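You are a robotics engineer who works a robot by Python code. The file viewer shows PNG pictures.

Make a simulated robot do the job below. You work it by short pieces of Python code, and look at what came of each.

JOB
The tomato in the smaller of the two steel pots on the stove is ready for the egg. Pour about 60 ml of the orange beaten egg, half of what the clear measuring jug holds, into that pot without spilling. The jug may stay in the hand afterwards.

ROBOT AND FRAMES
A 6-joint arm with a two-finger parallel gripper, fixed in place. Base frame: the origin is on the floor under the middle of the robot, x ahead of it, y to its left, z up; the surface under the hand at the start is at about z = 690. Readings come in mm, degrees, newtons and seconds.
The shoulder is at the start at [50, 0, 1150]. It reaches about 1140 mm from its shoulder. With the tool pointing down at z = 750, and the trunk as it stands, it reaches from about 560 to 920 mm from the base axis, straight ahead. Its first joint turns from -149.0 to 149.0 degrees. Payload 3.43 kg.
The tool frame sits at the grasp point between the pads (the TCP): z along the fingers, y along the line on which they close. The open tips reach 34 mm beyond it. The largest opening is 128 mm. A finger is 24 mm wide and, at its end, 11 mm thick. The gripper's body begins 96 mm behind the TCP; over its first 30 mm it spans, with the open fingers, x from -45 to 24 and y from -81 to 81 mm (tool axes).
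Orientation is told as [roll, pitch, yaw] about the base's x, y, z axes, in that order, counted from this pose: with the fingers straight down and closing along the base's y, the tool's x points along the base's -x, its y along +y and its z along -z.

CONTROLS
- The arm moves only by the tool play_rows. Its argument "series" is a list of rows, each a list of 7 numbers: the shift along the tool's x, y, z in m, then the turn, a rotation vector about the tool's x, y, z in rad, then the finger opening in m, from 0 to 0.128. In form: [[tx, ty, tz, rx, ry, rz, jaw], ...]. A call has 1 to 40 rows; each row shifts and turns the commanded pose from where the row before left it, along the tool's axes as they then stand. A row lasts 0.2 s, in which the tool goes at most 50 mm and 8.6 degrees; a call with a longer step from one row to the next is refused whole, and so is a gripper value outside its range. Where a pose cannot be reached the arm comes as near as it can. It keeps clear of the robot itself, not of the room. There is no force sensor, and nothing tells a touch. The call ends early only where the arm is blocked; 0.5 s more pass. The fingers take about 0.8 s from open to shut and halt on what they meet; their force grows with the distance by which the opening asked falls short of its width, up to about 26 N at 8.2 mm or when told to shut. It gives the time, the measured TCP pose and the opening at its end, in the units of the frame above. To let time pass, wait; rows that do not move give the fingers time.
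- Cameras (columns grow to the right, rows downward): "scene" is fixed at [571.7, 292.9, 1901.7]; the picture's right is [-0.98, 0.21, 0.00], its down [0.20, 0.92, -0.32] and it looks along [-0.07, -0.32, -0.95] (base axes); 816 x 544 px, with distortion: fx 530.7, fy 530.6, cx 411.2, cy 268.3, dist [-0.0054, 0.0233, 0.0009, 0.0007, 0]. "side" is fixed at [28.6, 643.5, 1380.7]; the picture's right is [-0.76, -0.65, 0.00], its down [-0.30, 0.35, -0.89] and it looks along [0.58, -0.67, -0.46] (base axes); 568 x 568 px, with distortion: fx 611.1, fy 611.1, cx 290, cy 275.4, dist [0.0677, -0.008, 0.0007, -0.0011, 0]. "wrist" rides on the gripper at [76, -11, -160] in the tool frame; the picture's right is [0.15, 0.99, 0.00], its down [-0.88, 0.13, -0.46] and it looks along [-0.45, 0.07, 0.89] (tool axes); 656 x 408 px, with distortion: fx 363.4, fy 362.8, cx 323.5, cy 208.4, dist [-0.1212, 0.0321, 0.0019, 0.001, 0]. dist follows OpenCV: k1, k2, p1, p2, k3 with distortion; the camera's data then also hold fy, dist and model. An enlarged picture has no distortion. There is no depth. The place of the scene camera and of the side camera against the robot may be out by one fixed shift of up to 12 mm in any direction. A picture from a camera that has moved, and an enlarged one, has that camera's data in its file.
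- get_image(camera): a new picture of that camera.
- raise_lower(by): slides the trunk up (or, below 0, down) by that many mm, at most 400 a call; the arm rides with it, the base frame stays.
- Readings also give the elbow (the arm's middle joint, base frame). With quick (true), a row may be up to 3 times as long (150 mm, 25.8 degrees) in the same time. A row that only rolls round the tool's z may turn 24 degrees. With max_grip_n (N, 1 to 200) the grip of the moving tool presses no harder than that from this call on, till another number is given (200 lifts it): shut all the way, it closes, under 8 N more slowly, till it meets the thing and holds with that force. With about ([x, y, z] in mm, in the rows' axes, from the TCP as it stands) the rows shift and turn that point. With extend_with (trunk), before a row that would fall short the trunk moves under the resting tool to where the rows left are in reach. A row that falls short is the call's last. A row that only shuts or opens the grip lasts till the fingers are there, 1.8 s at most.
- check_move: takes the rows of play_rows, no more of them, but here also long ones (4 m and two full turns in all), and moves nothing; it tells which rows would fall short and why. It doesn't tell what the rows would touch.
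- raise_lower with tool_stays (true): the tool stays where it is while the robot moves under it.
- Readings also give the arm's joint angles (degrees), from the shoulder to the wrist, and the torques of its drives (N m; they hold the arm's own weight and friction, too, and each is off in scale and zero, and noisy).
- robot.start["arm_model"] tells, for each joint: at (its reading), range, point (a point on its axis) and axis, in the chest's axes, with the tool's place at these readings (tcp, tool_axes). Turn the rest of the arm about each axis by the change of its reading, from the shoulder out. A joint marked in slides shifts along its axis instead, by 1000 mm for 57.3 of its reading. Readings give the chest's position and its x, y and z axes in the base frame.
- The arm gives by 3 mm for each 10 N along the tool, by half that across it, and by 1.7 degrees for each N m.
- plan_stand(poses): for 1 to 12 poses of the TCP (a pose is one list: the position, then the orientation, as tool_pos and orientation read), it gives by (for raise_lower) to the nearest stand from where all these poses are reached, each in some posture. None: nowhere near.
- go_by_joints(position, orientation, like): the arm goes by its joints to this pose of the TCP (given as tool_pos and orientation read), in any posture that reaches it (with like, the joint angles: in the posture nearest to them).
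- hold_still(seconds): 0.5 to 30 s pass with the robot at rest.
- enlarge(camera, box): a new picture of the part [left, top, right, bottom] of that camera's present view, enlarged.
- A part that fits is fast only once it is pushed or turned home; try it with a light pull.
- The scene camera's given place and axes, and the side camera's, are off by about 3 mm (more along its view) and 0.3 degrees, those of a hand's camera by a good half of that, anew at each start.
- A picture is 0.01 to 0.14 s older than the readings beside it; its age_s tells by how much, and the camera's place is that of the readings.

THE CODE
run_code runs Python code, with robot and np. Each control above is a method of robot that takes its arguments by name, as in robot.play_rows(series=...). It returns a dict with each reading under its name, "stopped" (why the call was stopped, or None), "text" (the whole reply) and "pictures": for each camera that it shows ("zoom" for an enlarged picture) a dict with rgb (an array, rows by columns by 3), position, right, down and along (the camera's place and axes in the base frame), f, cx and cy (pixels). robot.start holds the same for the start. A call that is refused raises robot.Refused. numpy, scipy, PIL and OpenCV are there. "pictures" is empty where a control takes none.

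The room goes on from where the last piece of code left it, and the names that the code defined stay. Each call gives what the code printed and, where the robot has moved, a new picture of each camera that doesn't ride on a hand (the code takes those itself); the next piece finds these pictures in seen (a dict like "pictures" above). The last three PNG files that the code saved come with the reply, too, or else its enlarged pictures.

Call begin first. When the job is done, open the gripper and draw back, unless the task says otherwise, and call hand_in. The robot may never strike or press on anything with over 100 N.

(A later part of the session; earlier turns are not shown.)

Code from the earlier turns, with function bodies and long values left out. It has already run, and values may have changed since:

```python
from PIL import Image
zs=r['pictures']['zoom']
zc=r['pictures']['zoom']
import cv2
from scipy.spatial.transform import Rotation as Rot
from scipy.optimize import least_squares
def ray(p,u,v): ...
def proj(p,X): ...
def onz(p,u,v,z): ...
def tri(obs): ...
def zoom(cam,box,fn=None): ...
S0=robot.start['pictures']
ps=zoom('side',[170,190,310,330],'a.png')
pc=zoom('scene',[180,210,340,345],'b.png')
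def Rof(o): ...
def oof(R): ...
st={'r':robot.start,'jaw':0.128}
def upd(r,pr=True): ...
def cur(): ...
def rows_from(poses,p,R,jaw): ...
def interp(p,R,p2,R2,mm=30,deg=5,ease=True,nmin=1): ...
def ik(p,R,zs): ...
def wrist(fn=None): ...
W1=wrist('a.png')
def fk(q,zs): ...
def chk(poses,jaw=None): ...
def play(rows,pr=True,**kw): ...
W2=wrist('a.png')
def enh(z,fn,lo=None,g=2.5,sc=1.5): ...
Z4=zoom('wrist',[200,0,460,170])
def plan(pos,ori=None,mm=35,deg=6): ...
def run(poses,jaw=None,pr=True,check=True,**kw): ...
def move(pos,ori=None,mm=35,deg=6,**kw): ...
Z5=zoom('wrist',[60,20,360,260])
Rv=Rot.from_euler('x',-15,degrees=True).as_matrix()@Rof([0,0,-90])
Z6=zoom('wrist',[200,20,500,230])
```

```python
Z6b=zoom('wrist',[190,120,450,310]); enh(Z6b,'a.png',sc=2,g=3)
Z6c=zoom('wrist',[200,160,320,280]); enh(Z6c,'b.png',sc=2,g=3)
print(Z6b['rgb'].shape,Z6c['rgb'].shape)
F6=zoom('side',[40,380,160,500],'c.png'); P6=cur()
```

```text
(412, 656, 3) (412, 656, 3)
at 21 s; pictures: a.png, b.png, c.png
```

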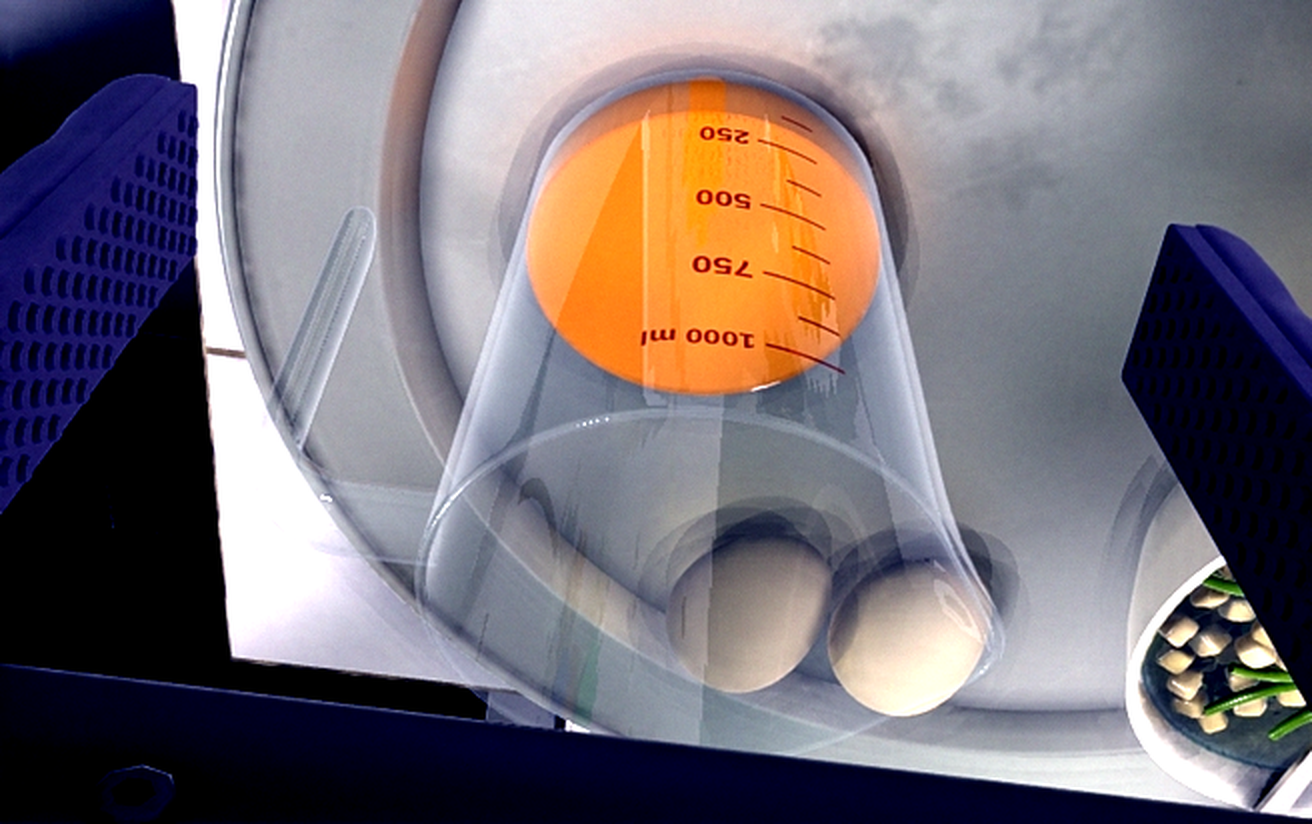

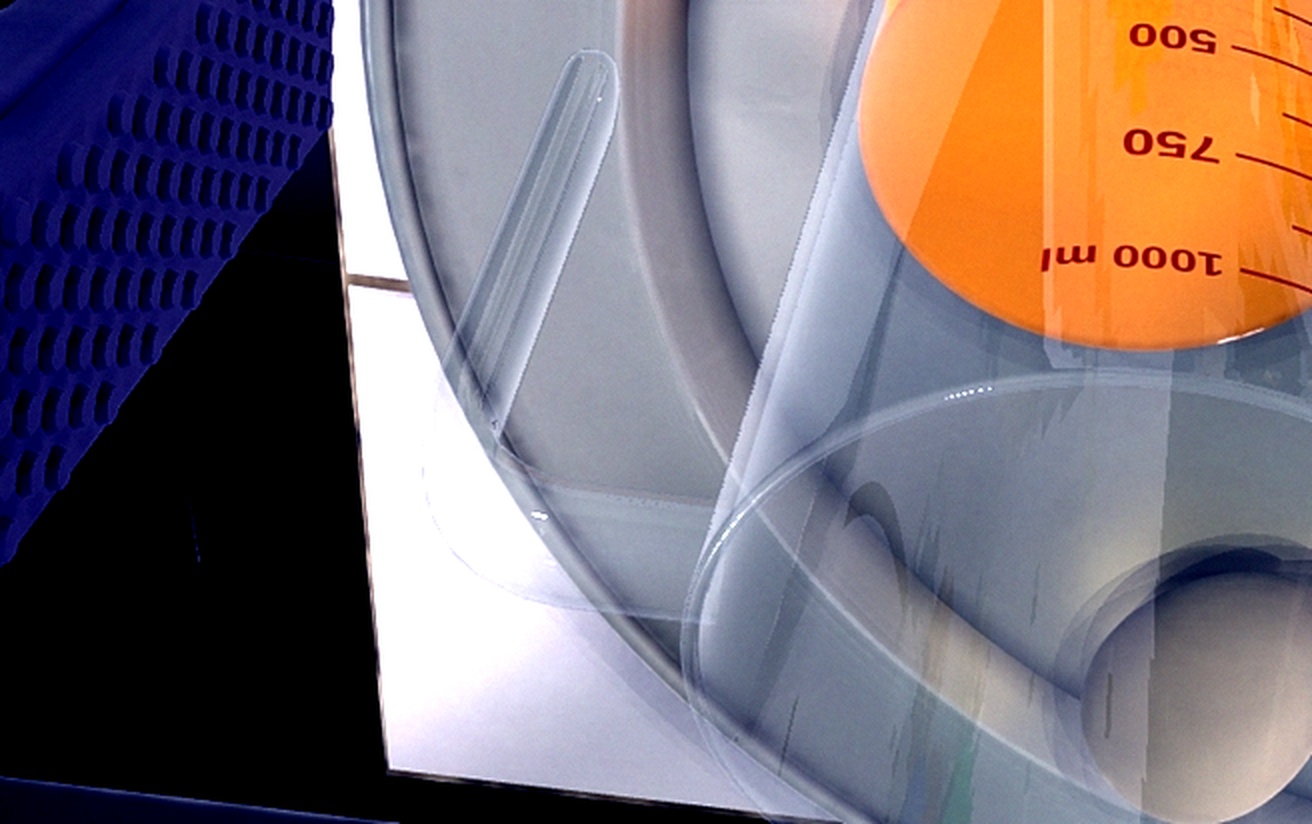

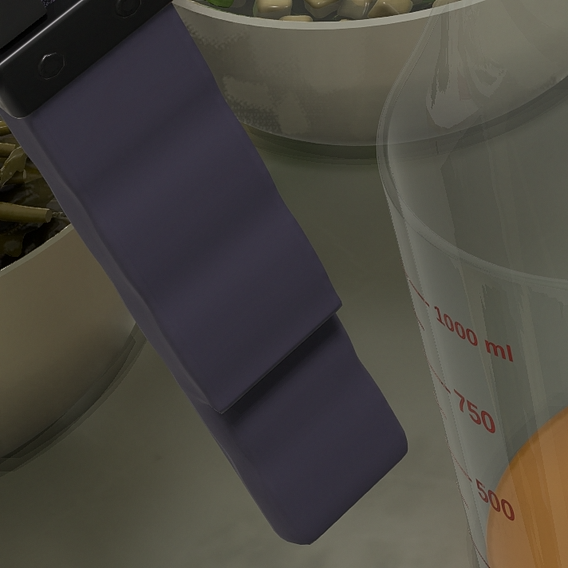

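```python
def h(U,V,s=2): return ((U+.5)/s-.5,(V+.5)/s-.5)
def orange(z,thr=0.45):
    im=z['rgb'].astype(float)
    return (im[...,0]-im[...,2])/(im[...,0]+5)
def contour(z,thr=0.42):
    m=(cv2.GaussianBlur(orange(z),(0,0),0.8)>thr).astype(np.uint8)
    cs,_=cv2.findContours(m,cv2.RETR_EXTERNAL,cv2.CHAIN_APPROX_NONE)
    return max(cs,key=cv2.contourArea)[:,0].astype(float)
c4=contour(Z4)[::12]; c6=contour(Z6b)[::8]; c6=c6[c6[:,1]>125]; c5=contour(Z5)[::6]; c5=c5[(c5[:,0]<270)&(c5[:,1]<235)]
def circ_res(x,obs):
    out=[]
    for p,pts in obs:
        for u,v in pts:
            X=onz(p,u,v,x[2]); out.append(np.hypot(*(X[:2]-x[:2]))-x[3])
    return np.array(out)
def fitc(obs,x0):
    s=least_squares(circ_res,x0,args=(obs,),loss='soft_l1',f_scale=0.5); return s.x,np.std(s.fun)
print('liq',fitc([(Z4,c4),(Z6b,c6),(Z5,c5)],[464,330,830,53]))
print('liq46',fitc([(Z4,c4),(Z6b,c6)],[464,330,830,53]))
rim4=[h(*a) for a in [(305,380),(650,7),(992,380),(505,39),(862,83),(345,545),(950,548)]]
rim6=[h(*a) for a in [(417,595),(690,407),(592,418),(447,503),(880,457),(437,665)]]
rim5=[h(*a) for a in [(138,440),(340,256),(560,349),(180,315),(200,600),(620,425)]]
print('rim',fitc([(Z4,rim4),(Z6b,rim6),(Z5,rim5)],[464,330,965,58]))
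marks={'1000a':((943,474),(766,345),(237,538)),'1000b':((898,563),(845,373),None),'750a':((913,451),(763,271),(262,640)),'750b':((874,531),(835,298),None),'500a':((885,429),(761,204),(288,746)),'500b':((851,501),(825,229),None),'250a':((859,408),(758,140),(313,855)),'250b':((830,472),(817,162),None)}
MK={}
for k,(a,b,c) in marks.items():
    X,e=tri([(Z4,*h(*a)),(Z6b,*h(*b))]); MK[k]=X; print(k,X,e, None if c is None else (proj(zs,X)[0],h(*c)))
print('spout',tri([(Z4,*h(585,787)),(Z6b,*h(1003,643))]))
print('handle end',tri([(Z5,*h(615,95)),(Z6c,*h(590,52))]))
```

```text
liq (array([461.15, 330.22, 827.61,  48.61]), np.float64(0.5585746833717177))
liq46 (array([461.16, 330.12, 827.67,  48.66]), np.float64(0.3810665517711297))
rim (array([460.78, 329.8 , 948.61,  59.44]), np.float64(1.0184929165980516))
1000a [467.74 387.58 926.84] [0.2, 0.2] (array([112.52, 289.11]), (118.25, 268.75))
1000b [485.2  382.8  926.83] [0.3, 0.3] None
750a [467.7  385.99 900.56] [0.3, 0.3] (array([124.61, 340.45]), (130.75, 319.75))
750b [484.47 381.48 900.88] [0.3, 0.3] None
500a [467.66 384.11 873.14] [0.2, 0.2] (array([137.23, 391.47]), (143.75, 372.75))
500b [483.59 379.85 873.59] [0.3, 0.3] None
250a [467.43 382.1  843.56] [0.2, 0.2] (array([150.48, 444.49]), (156.25, 427.25))
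250b [482.77 378.27 843.77] [0.0, 0.0] None
spout (array([531.81, 328.18, 947.63]), [0.5, 0.5])
handle end (array([368.4 , 344.9 , 842.02]), [1.0, 1.0])
at 21 s; pictures: none, as the robot has not moved
```

```python
def ony(p,u,v,y):
    o,w=ray(p,u,v); return o+w*(y-o[1])/w[1]
def onx(p,u,v,x):
    o,w=ray(p,u,v); return o+w*(x-o[0])/w[0]
for z in (925,930,935):
    print(z,'Z4 root',onz(Z4,*h(654,30),z),onz(Z4,*h(783,61),z),'edges',onz(Z4,*h(660,0),z),onz(Z4,*h(794,0),z))
    print('   Z5 arm',onz(Z5,*h(362,248),z),onz(Z5,*h(468,260),z),onz(Z5,*h(357,140),z),onz(Z5,*h(467,160),z))
    print('   Z6c arm',onz(Z6c,*h(715,620),z),onz(Z6c,*h(715,500),z),onz(Z6c,*h(560,486),z))
for y in (322,332,342):
    print(y,'outer',[ony(Z6c,*h(*a),y) for a in [(568,60),(500,225),(440,370),(422,470),(470,570)]])
    print(y,'inner',[ony(Z6c,*h(*a),y) for a in [(618,100),(560,265),(500,445)]])
    print(y,'Z5 outer',[ony(Z5,*h(*a),y) for a in [(420,46),(520,58),(606,73)]],'inner',[ony(Z5,*h(*a),y) for a in [(490,103),(612,108)]])
print('spout from Z4', onz(Z4,*h(585,787),948.3), [onz(Z4,*h(*a),948.3) for a in [(552,776),(620,783),(440,668),(770,712)]])
```

```text
925 Z4 root [404.03 322.24 925.  ] [405.35 344.85 925.  ] edges [399.56 322.57 925.  ] [396.27 344.99 925.  ]
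   Z5 arm [403.01 314.91 925.  ] [402.15 338.89 925.  ] [379.74 316.65 925.  ] [380.36 340.44 925.  ]
   Z6c arm [403.26 305.76 925.  ] [402.39 331.61 925.  ] [380.58 330.62 925.  ]
930 Z4 root [404.34 322.2  930.  ] [405.64 344.46 930.  ] edges [399.94 322.53 930.  ] [396.7  344.61 930.  ]
   Z5 arm [401.95 317.65 930.  ] [401.11 341.2  930.  ] [379.11 319.37 930.  ] [379.72 342.73 930.  ]
   Z6c arm [403.81 311.68 930.  ] [402.96 336.98 930.  ] [381.61 336.02 930.  ]
935 Z4 root [404.65 322.17 935.  ] [405.93 344.08 935.  ] edges [400.32 322.49 935.  ] [397.13 344.22 935.  ]
   Z5 arm [400.9 320.4 935. ] [400.08 343.51 935.  ] [378.48 322.08 935.  ] [379.08 345.01 935.  ]
   Z6c arm [404.37 317.6  935.  ] [403.53 342.36 935.  ] [382.63 341.41 935.  ]
322 outer [array([360.45, 322.  , 815.85]), array([358.38, 322.  , 861.66]), array([356.78, 322.  , 896.32]), array([359.02, 322.  , 917.16]), array([369.91, 322.  , 934.92])]
322 inner [array([370.9 , 322.  , 825.25]), array([369.58, 322.  , 869.41]), array([368.81, 322.  , 910.31])]
322 Z5 outer [array([359.89, 322.  , 903.71]), array([361.65, 322.  , 848.34]), array([365.2 , 322.  , 780.59])] inner [array([372.54, 322.  , 869.  ]), array([375.84, 322.  , 775.65])]
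332 outer [array([363.05, 332.  , 828.93]), array([361.06, 332.  , 873.01]), array([359.52, 332.  , 906.37]), array([361.68, 332.  , 926.42]), array([372.15, 332.  , 943.51])]
332 inner [array([373.11, 332.  , 837.97]), array([371.83, 332.  , 880.47]), array([371.1 , 332.  , 919.83])]
332 Z5 outer [array([358.85, 332.  , 924.28]), array([360.49, 332.  , 872.73]), array([363.8 , 332.  , 809.66])] inner [array([370.63, 332.  , 891.97]), array([373.7 , 332.  , 805.07])]
342 outer [array([365.65, 342.  , 842.01]), array([363.74, 342.  , 884.36]), array([362.26, 342.  , 916.41]), array([364.34, 342.  , 935.68]), array([374.4, 342. , 952.1])]
342 inner [array([375.32, 342.  , 850.7 ]), array([374.09, 342.  , 891.53]), array([373.38, 342.  , 929.35])]
342 Z5 outer [array([357.82, 342.  , 944.85]), array([359.34, 342.  , 897.13]), array([362.4 , 342.  , 838.74])] inner [array([368.72, 342.  , 914.94]), array([371.57, 342.  , 834.48])]
spout from Z4 [532.1  328.21 948.3 ] [array([530.8 , 321.61, 948.3 ]), array([530.31, 334.78, 948.3 ]), array([512.8 , 298.27, 948.3 ]), array([512.19, 360.83, 948.3 ])]
at 21 s; pictures: none, as the robot has not moved
```

```python
def crop(p,box,s,fn):
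    Image.fromarray(p['rgb']).crop(box).resize(((box[2]-box[0])*s,(box[3]-box[1])*s),Image.BICUBIC).save(fn)
crop(W2,(0,40,440,260),3,'a.png')
crop(W1,(140,40,580,260),3,'b.png')
crop(S0['side'],(160,140,460,340),4,'c.png')
```

```text
at 21 s; pictures: a.png, b.png, c.png
```

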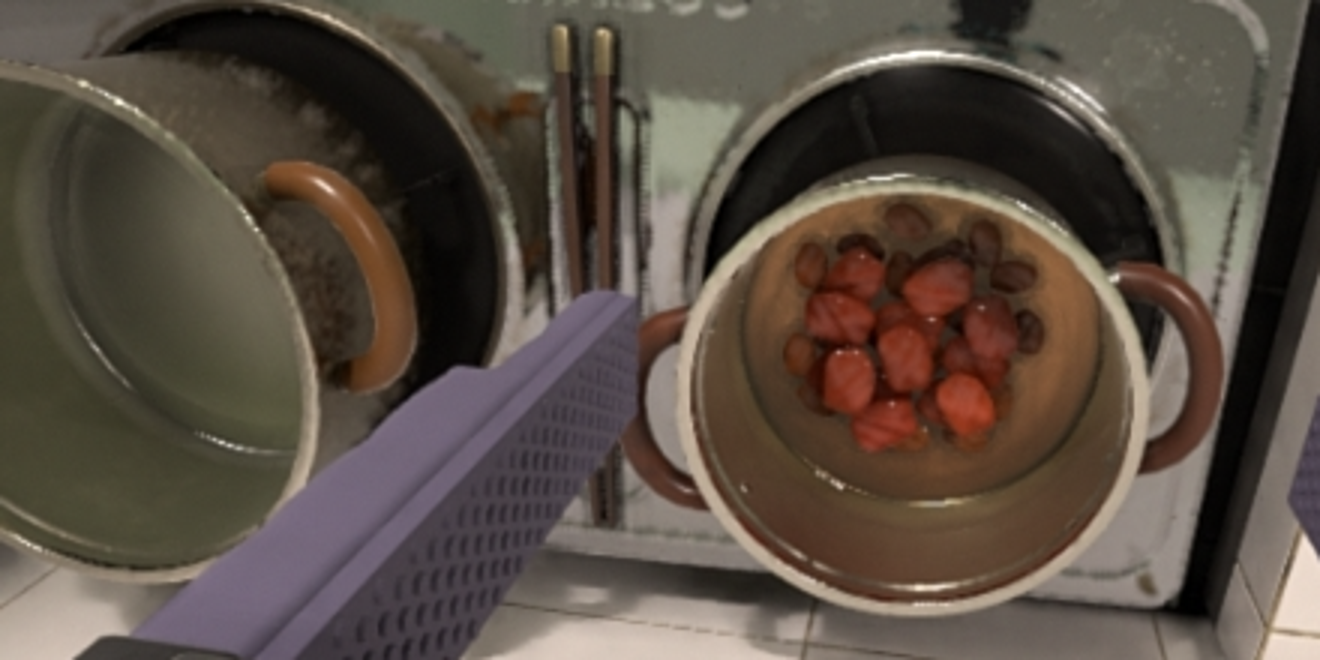

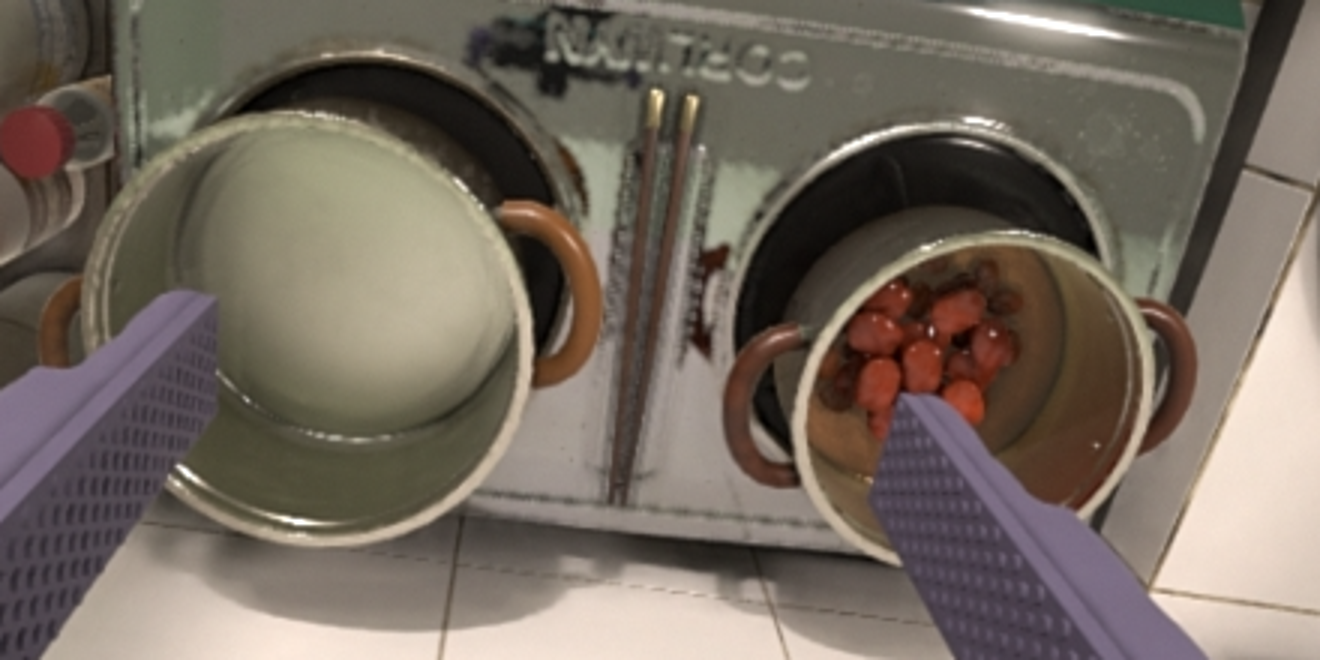

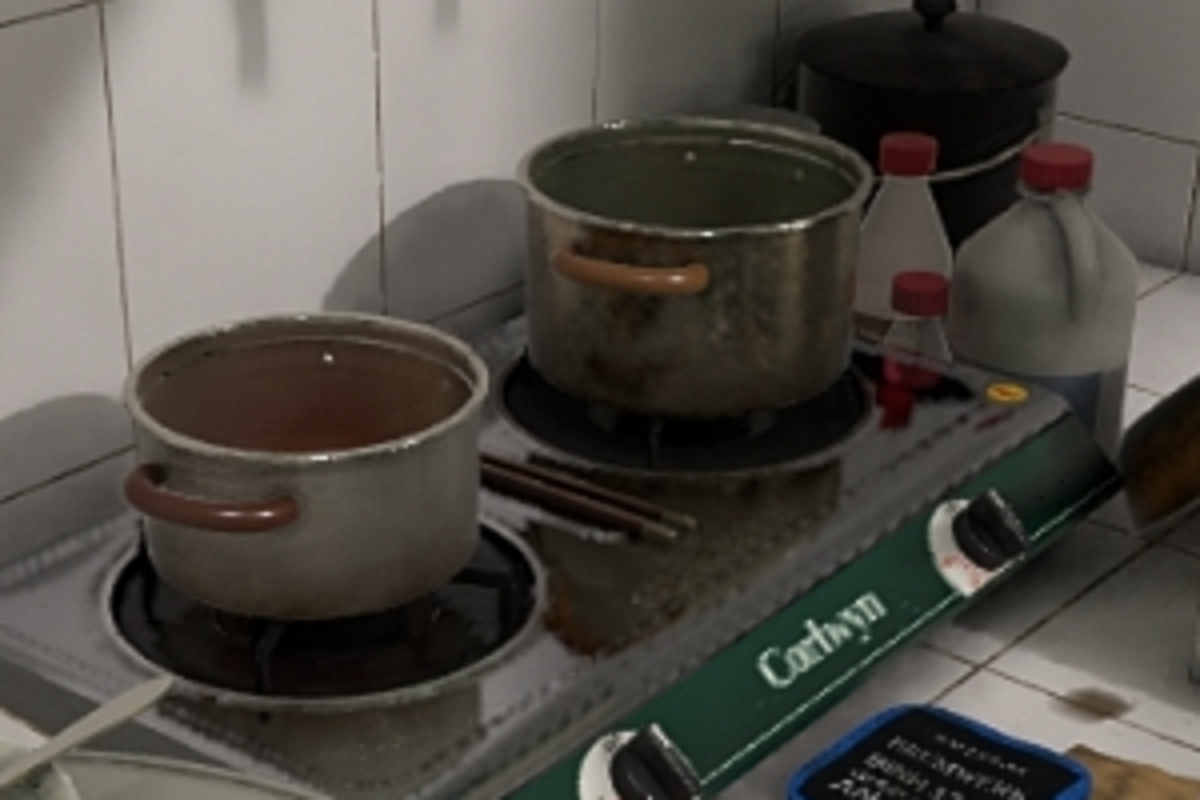

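```python
def cc(pts,x0,y0,s): return [((U+.5)/s-.5+x0,(V+.5)/s-.5+y0) for U,V in pts]
sp2=cc([(678,390),(915,178),(1149,400),(925,616),(745,243),(1085,248),(745,543),(1085,548)],0,40,3)
sp1=cc([(792,430),(1000,230),(1153,370),(850,303),(1110,272),(1110,497),(850,541)],140,40,3)
lp2=cc([(0,58),(130,103),(250,215),(320,400),(150,584),(30,553)],0,40,3)
lp1=cc([(82,300),(290,111),(534,340),(320,547),(150,160),(465,185),(475,488),(180,498)],140,40,3)
SP=fitc([(W2,sp2),(W1,sp1)],[830,-100,900,85]); print('small',SP)
LP=fitc([(W2,lp2),(W1,lp1)],[830,-400,930,100]); print('large',LP)
print('wall/tile', tri([(W2,*cc([(810,636)],0,40,3)[0]),(W1,*cc([(770,598)],140,40,3)[0])]))
print('chopstick',tri([(W2,*cc([(603,30)],0,40,3)[0]),(W1,*cc([(692,98)],140,40,3)[0])]))
def fix(p,d):
    q=dict(p); Rm=Rot.from_rotvec(np.radians(d[3:6])).as_matrix()
    q['position']=np.array(p['position'])+d[:3]
    for k in ('right','down','along'): q[k]=Rm@np.array(p[k])
    return q
liq=np.array([461.15,330.2,827.6,48.65]); rim=np.array([460.9,330,948.5,59.3])
sp_s=[(84,198),(270,115),(455,180),(270,265),(140,137),(410,137),(130,245),(410,237)]
sp_c=[(163,250),(345,70),(524,220),(330,411),(230,118),(470,112),(220,372),(470,355)]
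rim_s=[h(*a) for a in [(175,345),(545,108),(818,270),(440,517),(290,478),(680,452),(735,160)]]
rim_c=[(415,104),(583,290),(435,448),(520,143),(540,405)]
cs_=contour(zs,0.5)[::8]; cs_=cs_[cs_[:,1]<385]
cc_=contour(zc,0.5)[::12]; cc_=cc_[cc_[:,0]<350]
def res_side(d):
    a=fix(zs,d); b=fix(ps,d)
    r=[circ_res(liq,[(a,cs_)])*0.4,circ_res(rim,[(a,rim_s)])*.7,circ_res(SP[0],[(b,sp_s)])*0.5]
    for k,(m1,m2,c) in marks.items():
        if c: r.append((proj(a,MK[k])[0]-h(*c))*0.43)
    r.append(d[:3]/8); r.append(d[3:]/0.3)
    return np.concatenate(r)
s=least_squares(res_side,np.zeros(6)); DS=s.x; print(DS,np.std(s.fun))
def res_scene(d):
    a=fix(zc,d); b=fix(pc,d)
    r=[circ_res(liq,[(a,cc_)])*0.4,circ_res(rim,[(a,rim_c)]),circ_res(SP[0],[(b,sp_c)])*0.7]
    r.append((proj(a,[532,328.2,948.3])[0]-(230,300))*0.2)
    r.append(d[:3]/8); r.append(d[3:]/0.3)
    return np.concatenate(r)
s=least_squares(res_scene,np.zeros(6)); DC=s.x; print(DC,np.std(s.fun))
print('small all',fitc([(W2,sp2),(W1,sp1),(fix(ps,DS),sp_s),(fix(pc,DC),sp_c)],SP[0]))
print('handle in scene',[onz(fix(zc,DC),*a,z) for a,z in [((620,202),936),((635,266),936),((675,228),915)]])
print('handle in side',[onx(fix(zs,DS),*h(*a),x) for a,x in [((901,700),365),((900,950),367),((803,750),367),((805,990),369),((840,1025),368)]])
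```

```text
small (array([ 819.47, -108.52,  891.52,   88.35]), np.float64(1.2930722387719147))
large (array([ 825.34, -424.08,  915.24,  101.05]), np.float64(0.8411138917454642))
wall/tile (array([ 999.99, -147.74,  782.14]), [0.9, 0.9])
chopstick (array([ 707.21, -258.85,  790.15]), [1.6, 1.6])
[  5.8    0.73 -12.34  -0.05   0.1    0.01] 0.6019324204851425
[ -1.02  -3.82 -14.82   0.06   0.29   0.41] 0.6260659693663718
small all (array([ 819.43, -108.61,  891.59,   88.44]), np.float64(1.1747855986221591))
handle in scene [array([380.16, 322.05, 936.  ]), array([380.86, 345.08, 936.  ]), array([357.88, 336.27, 915.  ])]
handle in side [array([365.  , 323.49, 906.25]), array([367.  , 324.33, 842.81]), array([367.  , 345.52, 910.01]), array([369.  , 346.54, 850.28]), array([368.  , 339.4 , 835.57])]
at 21 s; pictures: none, as the robot has not moved
```

```python
ZS=1228.9
Rg=Rof([0,20,-2]); Pg=np.array([363.5,334.5,903.])
for P,o in (([420,420,1030],[0,8,-2]),([400,334,995],[0,14,-2]),([386,334,965],[0,18,-2]),(Pg,[0,20,-2])): print(P,ik(P,Rof(o),ZS))
# jug frame: origin at spout tip, x forward, z up
Rj0=Rot.from_euler('z',-2,degrees=True).as_matrix(); SPT0=np.array([531.8,328.1,948.3])
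Rtj=Rj0.T@Rg; Ptj=Rj0.T@(Pg-SPT0); print(Ptj)
def Rjug(az,th,roll=0): return Rot.from_euler('ZYX',[az,th,roll],degrees=True).as_matrix()
def tool_for(sp,az,th,roll=0):
    Rj=Rjug(az,th,roll); return np.array(sp)+Rj@Ptj, Rj@Rtj
POT=np.array([819.4,-108.6,891.6])
for az in (-90,-105,-120,-135,90,110):
    f=np.array([np.cos(np.radians(az)),np.sin(np.radians(az)),0])
    print('az',az)
    for th,dz in ((0,165),(30,130),(60,70),(75,35),(86,25)):
        P,R=tool_for(POT-25*f+[0,0,dz],az,th); print('  ',th,P,'W',P-246*R[:,2],ik(P,R,ZS))
```

```text
[420, 420, 1030] [-46.02  94.39 583.77   6.02 -99.71  48.76]
[400, 334, 995] [ -39.03   90.52  527.13    9.31 -101.03   41.97]
[386, 334, 965] [ -38.81   86.76  529.54   11.85 -100.35   41.55]
[363.5 334.5 903. ] [-39.83  79.63 526.29  13.23 -94.68  41.16]
[-168.42    0.52  -45.3 ]
az -90
   0 [ 819.92   84.82 1011.3 ] W [ 819.92    0.68 1242.46] [ -0.05  91.01 770.04  20.   -90.93  90.39]
   30 [ 819.92   84.91 1066.58] W [ 819.92 -103.54 1224.71] [  7.66  89.69 776.86  49.72 -95.66  84.82]
   60 [ 819.92   39.84 1084.81] W [ 819.92 -202.42 1127.52] [  14.73   82.74  802.52   77.92 -103.09   80.06]
   75 [ 819.92    3.75 1077.56] W [ 819.92 -241.32 1056.12] [  17.4    77.91  825.15   91.38 -108.03   78.9 ]
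   86 [ 819.92  -26.66 1081.45] W [ 819.92 -263.13 1013.64] [  18.87   75.18  841.64  101.61 -111.78   80.1 ]
az -105
   0 [ 869.97   78.09 1011.3 ] W [ 848.19   -3.18 1242.46] [  0.23  90.97 798.31  19.36 -85.92 104.24]
   30 [ 869.99   78.18 1066.58] W [ 821.21 -103.85 1224.71] [  7.67  89.69 778.19  49.79 -84.19  94.49]
   60 [ 858.32   34.65 1084.81] W [ 795.62 -199.36 1127.52] [ 14.97  82.52 778.44  80.09 -88.67  82.63]
   75 [ 848.98   -0.22 1077.56] W [ 785.56 -236.93 1056.12] [ 17.85  77.4  791.85  94.27 -93.87  77.67]
   86 [ 841.11  -29.59 1081.45] W [ 779.91 -258.   1013.64] [ 19.47  74.46 803.53 104.37 -98.39  76.15]
az -120
   0 [ 916.56   58.65 1011.3 ] W [ 874.49  -14.22 1242.46] [  0.99  90.94 824.73  17.61 -81.35 117.81]
   30 [ 916.61   58.72 1066.58] W [ 822.38 -104.48 1224.71] [  7.7   89.69 779.43  47.86 -72.9  104.53]
   60 [ 894.07   19.69 1084.81] W [ 772.94 -190.11 1127.52] [ 14.73  82.28 754.36  81.78 -73.72  84.8 ]
   75 [ 876.03  -11.57 1077.56] W [ 753.49 -223.8  1056.12] [ 17.65  76.83 758.18  97.81 -79.18  75.55]
   86 [ 860.82  -37.9  1081.45] W [ 742.59 -242.69 1013.64] [ 19.31  73.65 764.79 108.42 -84.63  71.28]
az -135
   0 [ 956.54   27.8  1011.3 ] W [ 897.04  -31.69 1242.46] [  2.14  90.92 847.75  14.88 -77.43 131.33]
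   30 [ 956.6    27.86 1066.58] W [ 823.35 -105.39 1224.71] [  7.76  89.69 780.51  43.61 -62.16 115.8 ]
   60 [ 924.73   -4.01 1084.81] W [ 753.43 -175.31 1127.52] [ 13.99  82.04 732.    83.13 -58.23  86.78]
   75 [ 899.21  -29.53 1077.56] W [ 725.92 -202.81 1056.12] [ 16.7   76.24 726.54 102.66 -64.03  72.05]
   86 [ 877.71  -51.03 1081.45] W [ 710.5  -218.24 1013.64] [ 18.28  72.81 728.16 114.49 -70.65  64.75]
az 90
   0 [ 818.88 -302.02 1011.3 ] W [ 818.88 -217.88 1242.46] [  15.82   90.97  799.27  -19.27  -85.57 -105.23]
   30 [ 818.88 -302.11 1066.58] W [ 818.88 -113.66 1224.71] [  8.41  89.69 777.24 -49.72 -83.37 -95.19]
   60 [ 818.88 -257.04 1084.81] W [ 818.88  -14.78 1127.52] [  1.1   82.49 775.67 -80.22 -87.62 -82.79]
   75 [ 818.88 -220.95 1077.56] W [ 818.88   24.12 1056.12] [ -1.8   77.34 788.42 -94.49 -92.84 -77.53]
   86 [ 818.88 -190.54 1081.45] W [ 818.88   45.93 1013.64] [  -3.42   74.39  799.76 -104.61  -97.43  -75.82]
az 110
   0 [ 885.06 -290.53 1011.3 ] W [ 856.29 -211.47 1242.46] [  14.7    90.93  833.67  -16.61  -79.67 -123.32]
   30 [ 885.09 -290.62 1066.58] W [ 820.64 -113.53 1224.71] [   8.38   89.69  778.97  -46.44  -68.43 -108.91]
   60 [ 869.68 -248.27 1084.81] W [ 786.82  -20.62 1127.52] [  1.6   82.17 744.05 -82.37 -67.49 -85.6 ]
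   75 [ 857.33 -214.35 1077.56] W [ 773.52   15.93 1056.12] [ -1.26  76.57 744.03 -99.57 -73.08 -74.32]
   86 [ 846.93 -185.78 1081.45] W [ 766.06   36.43 1013.64] [  -2.91   73.29  748.6  -110.59  -78.97  -68.86]
at 21 s; pictures: none, as the robot has not moved
```

```python
move([440,470,1050],[0,0,-90])
move([425,440,1030],[0,6,-2],deg=8)
move([402,334.3,1000],[0,13,-2],jaw=0.064)
W7=wrist('b.png')
Z7=zoom('wrist',[220,40,440,230]); enh(Z7,'a.png',sc=2)
```

```text
t 22.4 pos [441.8, 468.3, 1050.5] ori [0.0, 0.1, -90.1] gap 128.2 q [-50.1, 96.4, 0.0, 5.4, 0.0, -96.2, 140.2] chest 1228.9 stopped None
t 26.2 pos [422.7, 441.7, 1030.5] ori [0.2, 6.1, -1.8] gap 128.2 q [-47.6, 94.5, 0.0, 4.4, 4.9, -98.3, 50.0] chest 1228.9 stopped None
t 27.9 pos [405.4, 333.0, 999.4] ori [-0.1, 13.1, -2.2] gap 64.1 q [-38.8, 91.2, 0.0, 0.4, 8.7, -101.2, 41.8] chest 1228.9 stopped None
at 28 s; pictures: scene, side, b.png, a.png
```

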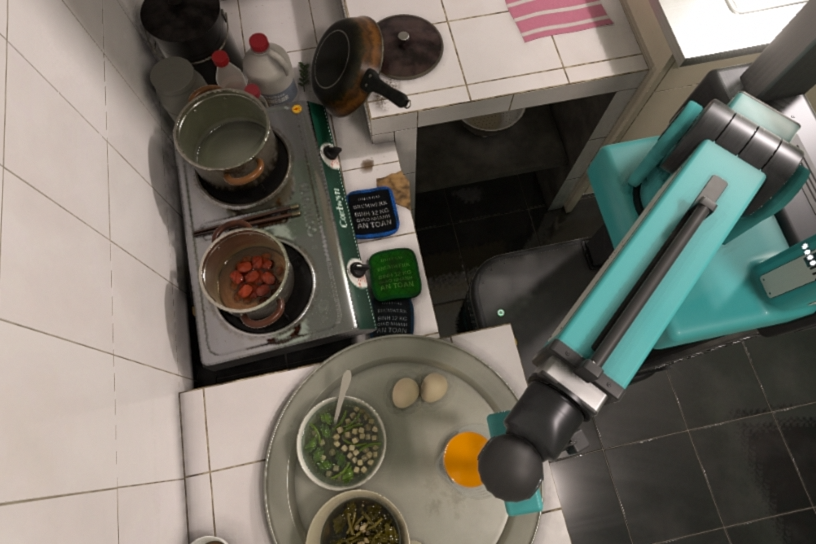

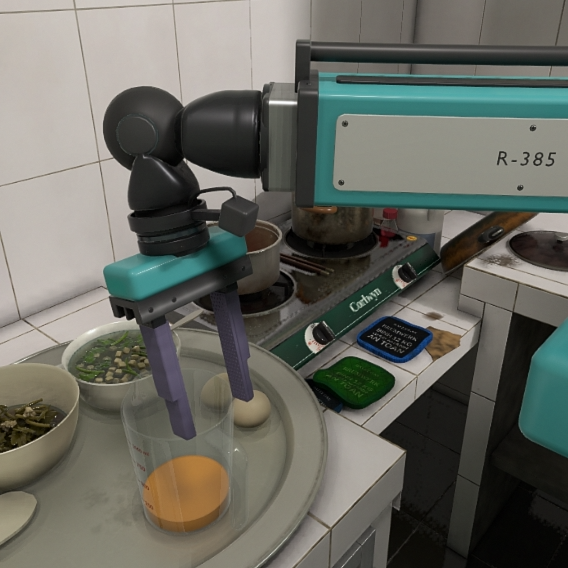

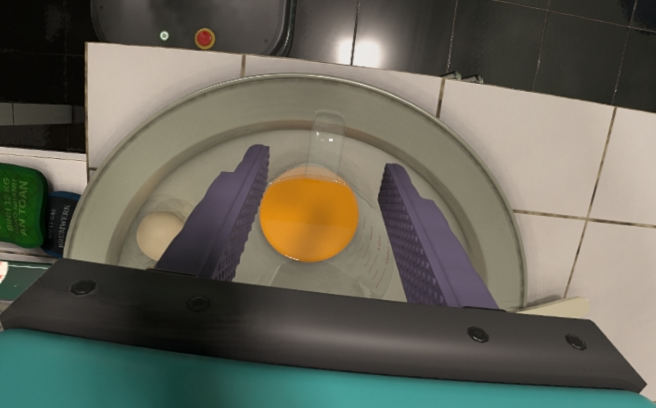

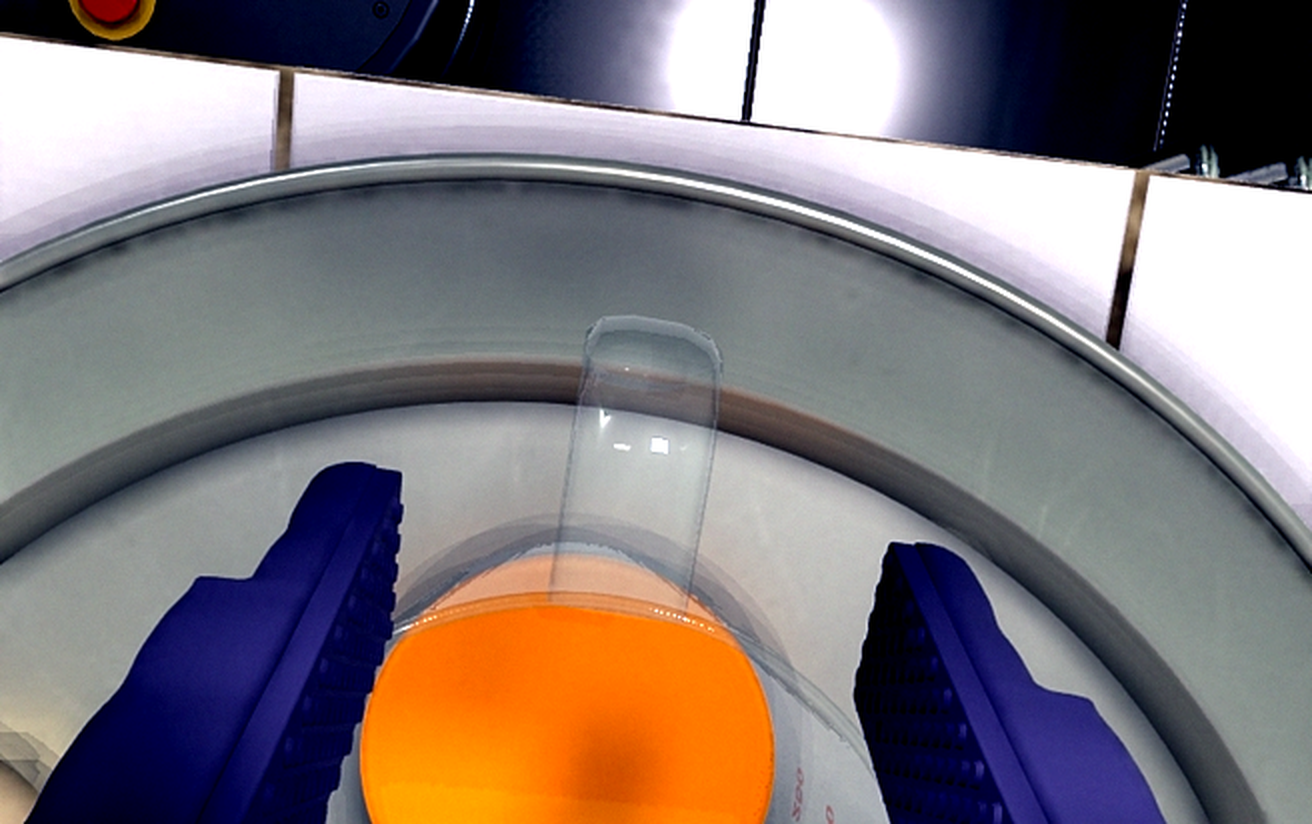

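```python
print([onz(Z7,*h(*a),z) for a,z in [((552,590),936),((689,600),936),((578,410),934),((717,420),934),((655,317),915),((620,596),948.5)]])
st['cmd']=cur()
def meas(): return np.array(st['r']['tool_pos'],float),Rof(st['r']['orientation'])
def cur(): return st['cmd'][0].copy(),st['cmd'][1].copy()
def run(poses,jaw=None,pr=True,check=True,**kw):
    p,R=cur()
    if jaw is not None: st['jaw']=jaw
    if check:
        step=max(1,int(np.ceil(len(poses)/39)))
        t=chk(poses[::-1][::step][::-1])
        if 'every row is in reach' not in t: print(t); raise RuntimeError('check')
    try: r=play(rows_from(poses,p,R,st['jaw']),pr,**kw)
    except RuntimeError:
        st['cmd']=meas(); raise
    st['cmd']=(np.array(poses[-1][0],float),poses[-1][1]); return r
move([383,334,960],[0,18,-2],mm=15,deg=3)
Z8=zoom('wrist',[220,80,440,270]); enh(Z8,'a.png',sc=2)
z=zoom('side',[110,360,290,540]); enh(z,'b.png',sc=1.6,g=2)
```

```text
[array([401.67, 321.53, 936.  ]), array([401.08, 343.03, 936.  ]), array([373.95, 322.89, 934.  ]), array([373.21, 344.28, 934.  ]), array([358.48, 333.97, 915.  ]), array([399.65, 331.68, 948.5 ])]
t 29.1 pos [381.4, 334.7, 960.6] ori [0.1, 18.1, -1.9] gap 64.1 q [-39.2, 86.4, 0.0, 0.4, 12.0, -100.0, 41.9] chest 1228.9 stopped None
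at 29 s; pictures: scene, side, a.png, b.png
```

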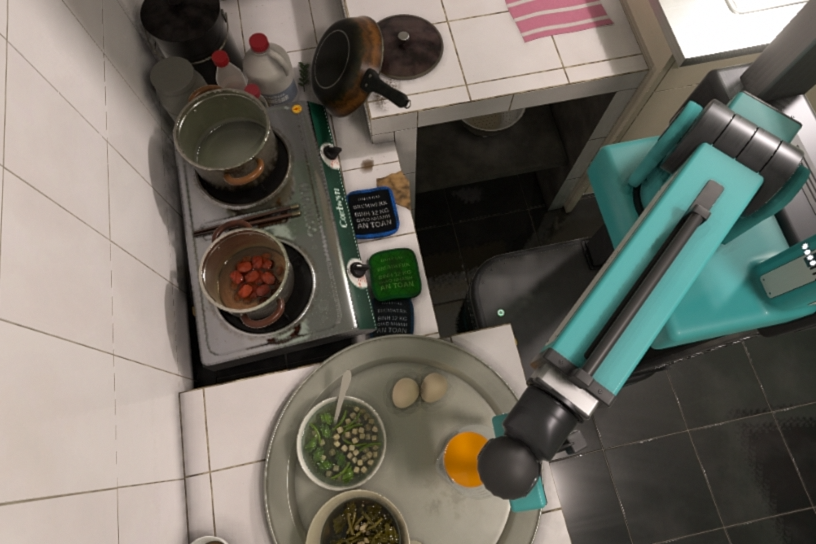

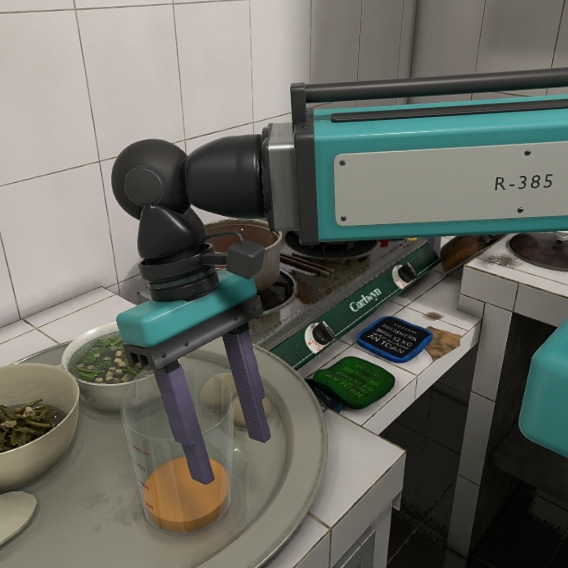

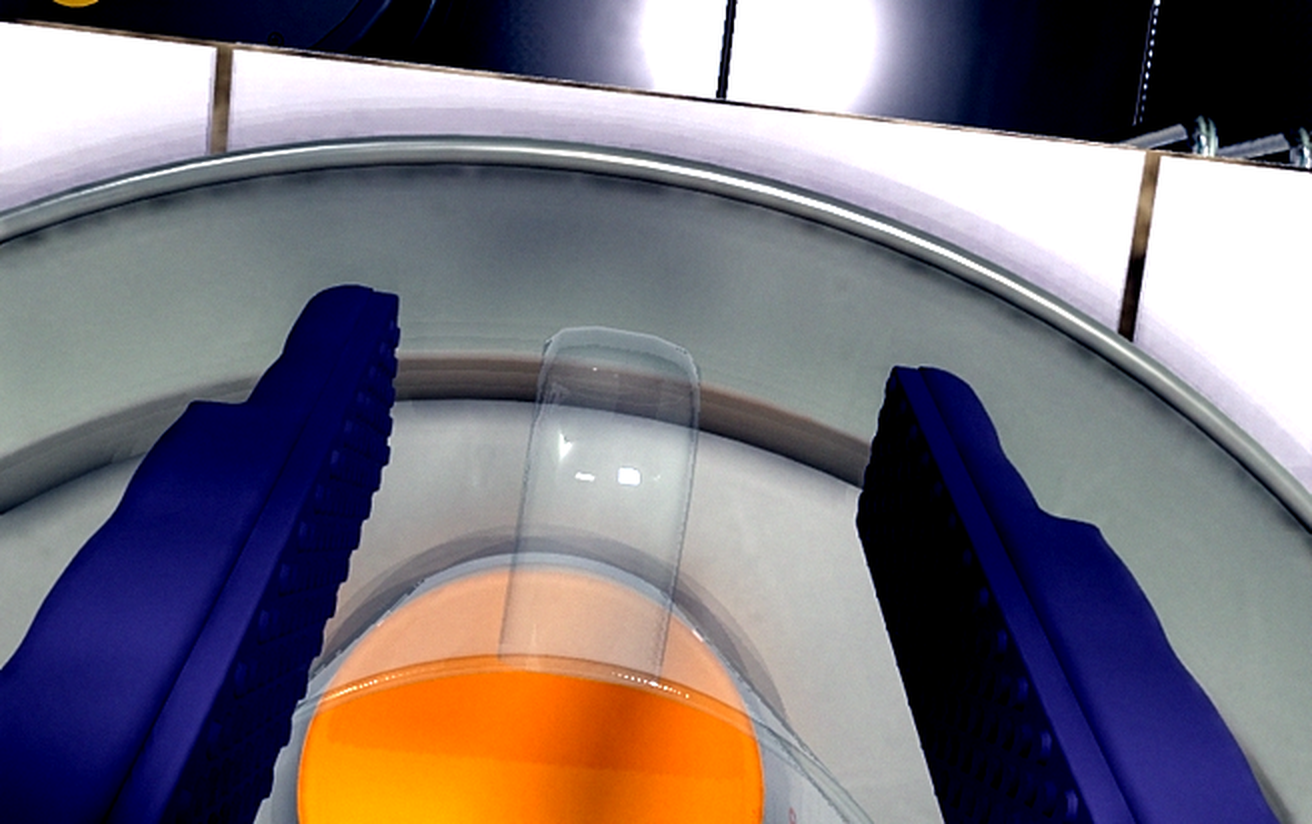

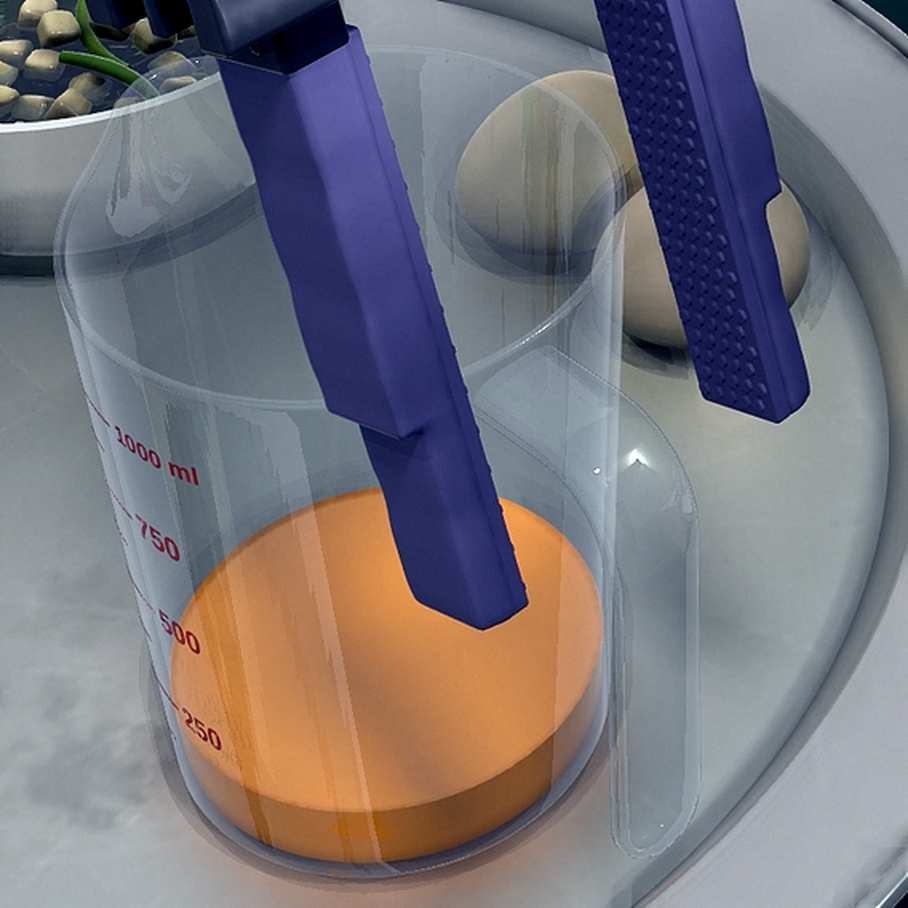

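```python
p,R=meas()
print([onz(Z8,*h(*a),z) for a,z in [((500,650),936),((662,670),936),((535,420),932),((697,440),932),((620,328),915),((580,662),948.5)]])
def on_toolz(pic,u,v,zt):
    p,R=meas(); o,w=ray(pic,u,v); o=R.T@(o-p); w=R.T@w; return o+w*(zt-o[2])/w[2]
print('tips',on_toolz(Z8,*h(399,295),34),on_toolz(Z8,*h(893,367),34),on_toolz(Z8,*h(857,520),34))
move([363.5,334.3,902],[0,20,-2],mm=12,deg=2)
Z9=zoom('wrist',[200,110,440,300]); enh(Z9,'a.png',sc=2)
z=zoom('side',[110,360,290,540]); enh(z,'b.png',sc=1.6,g=2)
```

```text
[array([402.26, 320.16, 936.  ]), array([402.95, 341.88, 936.  ]), array([371.78, 321.86, 932.  ]), array([372.25, 343.52, 932.  ]), array([358.77, 332.52, 915.  ]), array([400.03, 330.4 , 948.5 ])]
tips [ 12.97 -32.73  34.  ] [12.6  32.88 34.  ] [-10.14  32.93  34.  ]
t 31.2 pos [360.7, 334.0, 901.3] ori [0.0, 19.9, -2.0] gap 64.1 q [-40.0, 79.6, 0.0, 0.3, 13.2, -94.6, 41.3] chest 1228.9 stopped None
at 31 s; pictures: scene, side, a.png, b.png
```

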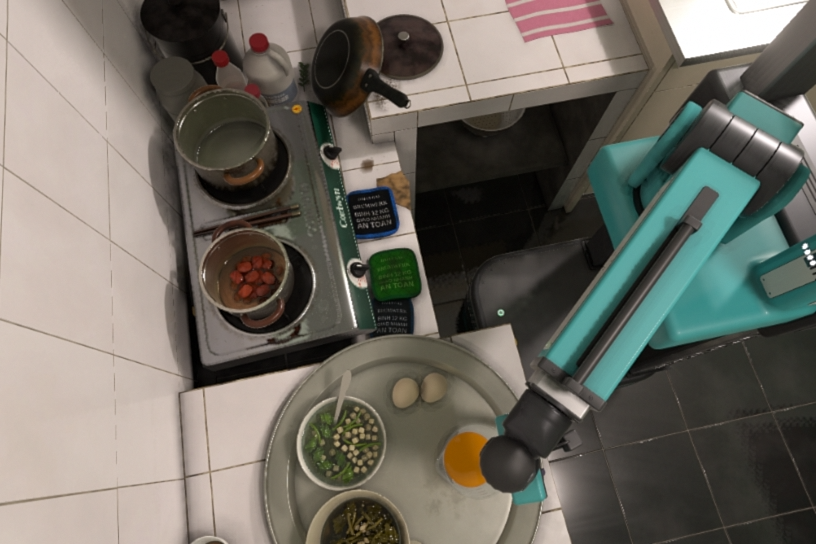

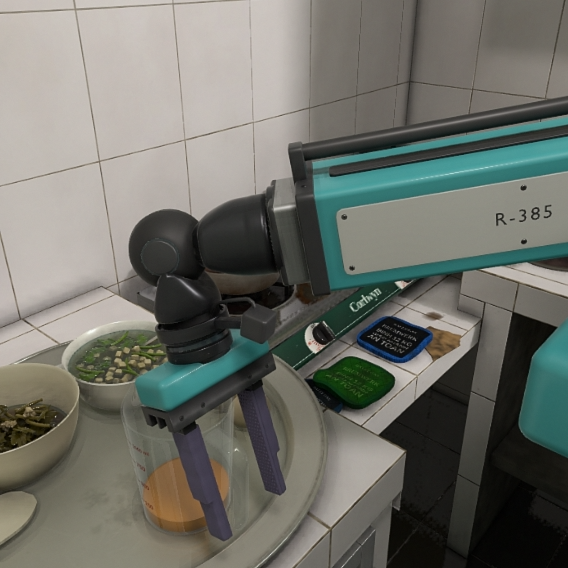

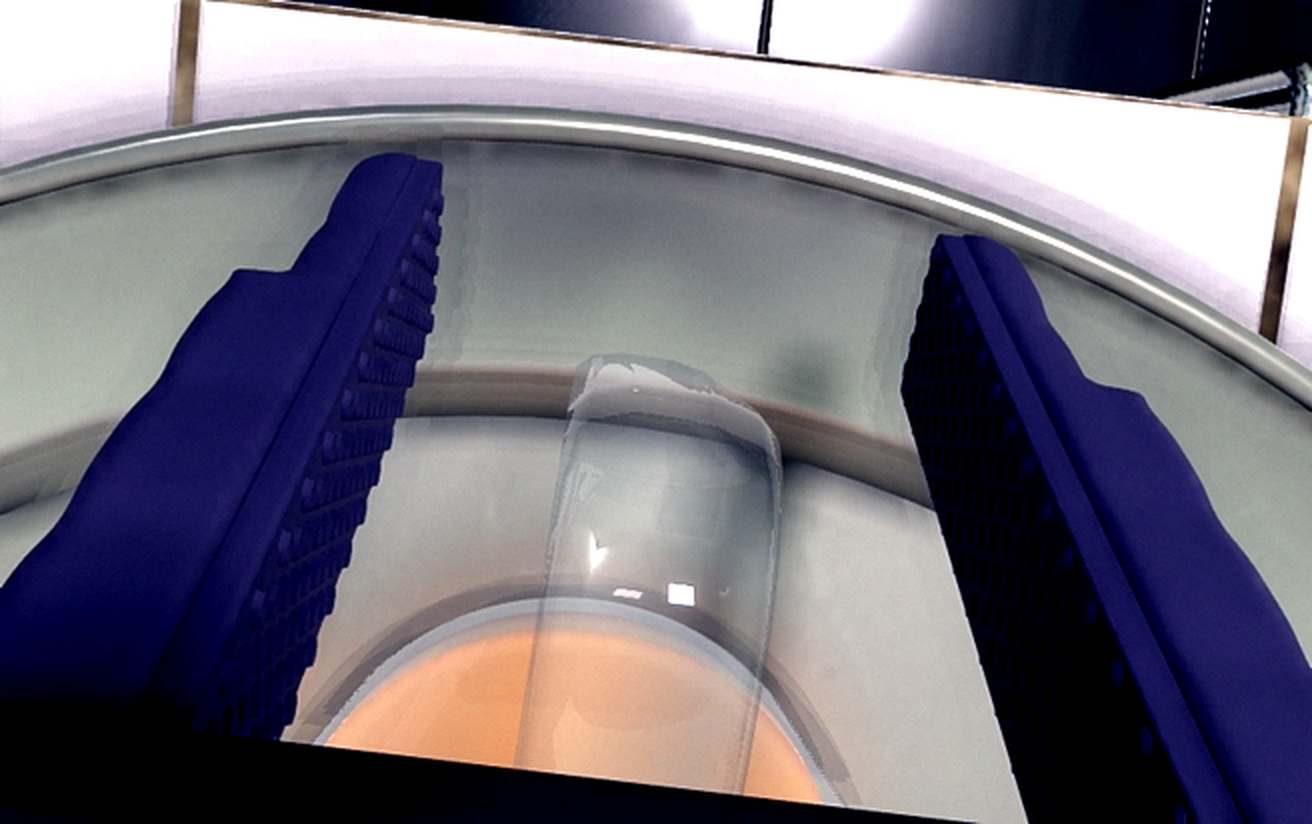

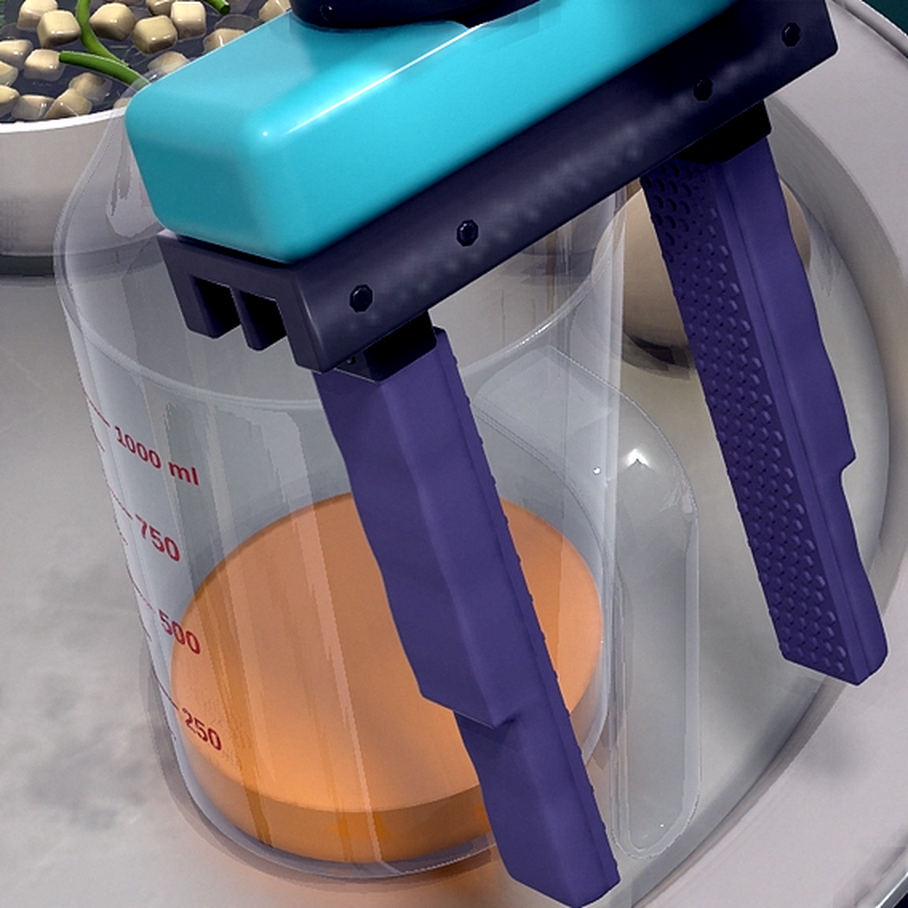

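```python
print([on_toolz(Z9,*h(*a),z) for a,z in [((548,560),-30),((775,580),-30)]], [onz(Z9,*h(*a),z) for a,z in [((548,560),932),((775,580),932)]])
move([365.5,334.0,901],[0,20,-2],mm=5,deg=2)
def grip(j,n=1,**kw):
    st['jaw']=j
    return upd(robot.play_rows(series=[[0,0,0,0,0,0,j]]*n,**kw))
grip(0.034); 
rows=[[0,0,0,0,0,0,j] for j in (0.028,0.024,0.020,0.016,0.010,0.0,0.0,0.0)]
upd(robot.play_rows(series=rows)); st['jaw']=0.0
Pgrip=meas()
Z10=zoom('wrist',[200,110,440,300]); enh(Z10,'a.png',sc=2)
zg=zoom('side',[110,360,290,540]); enh(zg,'b.png',sc=1.6,g=2)
```

```text
[array([ -6.98, -11.33, -30.  ]), array([ -5.99,  11.4 , -30.  ])] [array([376.01, 322.14, 932.  ]), array([375.95, 344.2 , 932.  ])]
t 31.7 pos [364.7, 333.8, 901.9] ori [0.0, 19.9, -2.0] gap 64.1 q [-39.7, 79.5, 0.0, 0.4, 13.1, -94.6, 41.0] chest 1228.9 stopped None
t 32.5 pos [364.6, 333.9, 901.8] ori [0.0, 19.9, -2.0] gap 34.3 q [-39.7, 79.5, 0.0, 0.4, 13.1, -94.5, 41.0] chest 1228.9 stopped None
t 35.6 pos [363.3, 334.3, 900.8] ori [0.2, 20.0, -1.8] gap 22.2 q [-39.8, 79.6, 0.0, 0.4, 13.3, -94.5, 40.9] chest 1228.9 stopped None
at 36 s; pictures: scene, side, a.png, b.png
```

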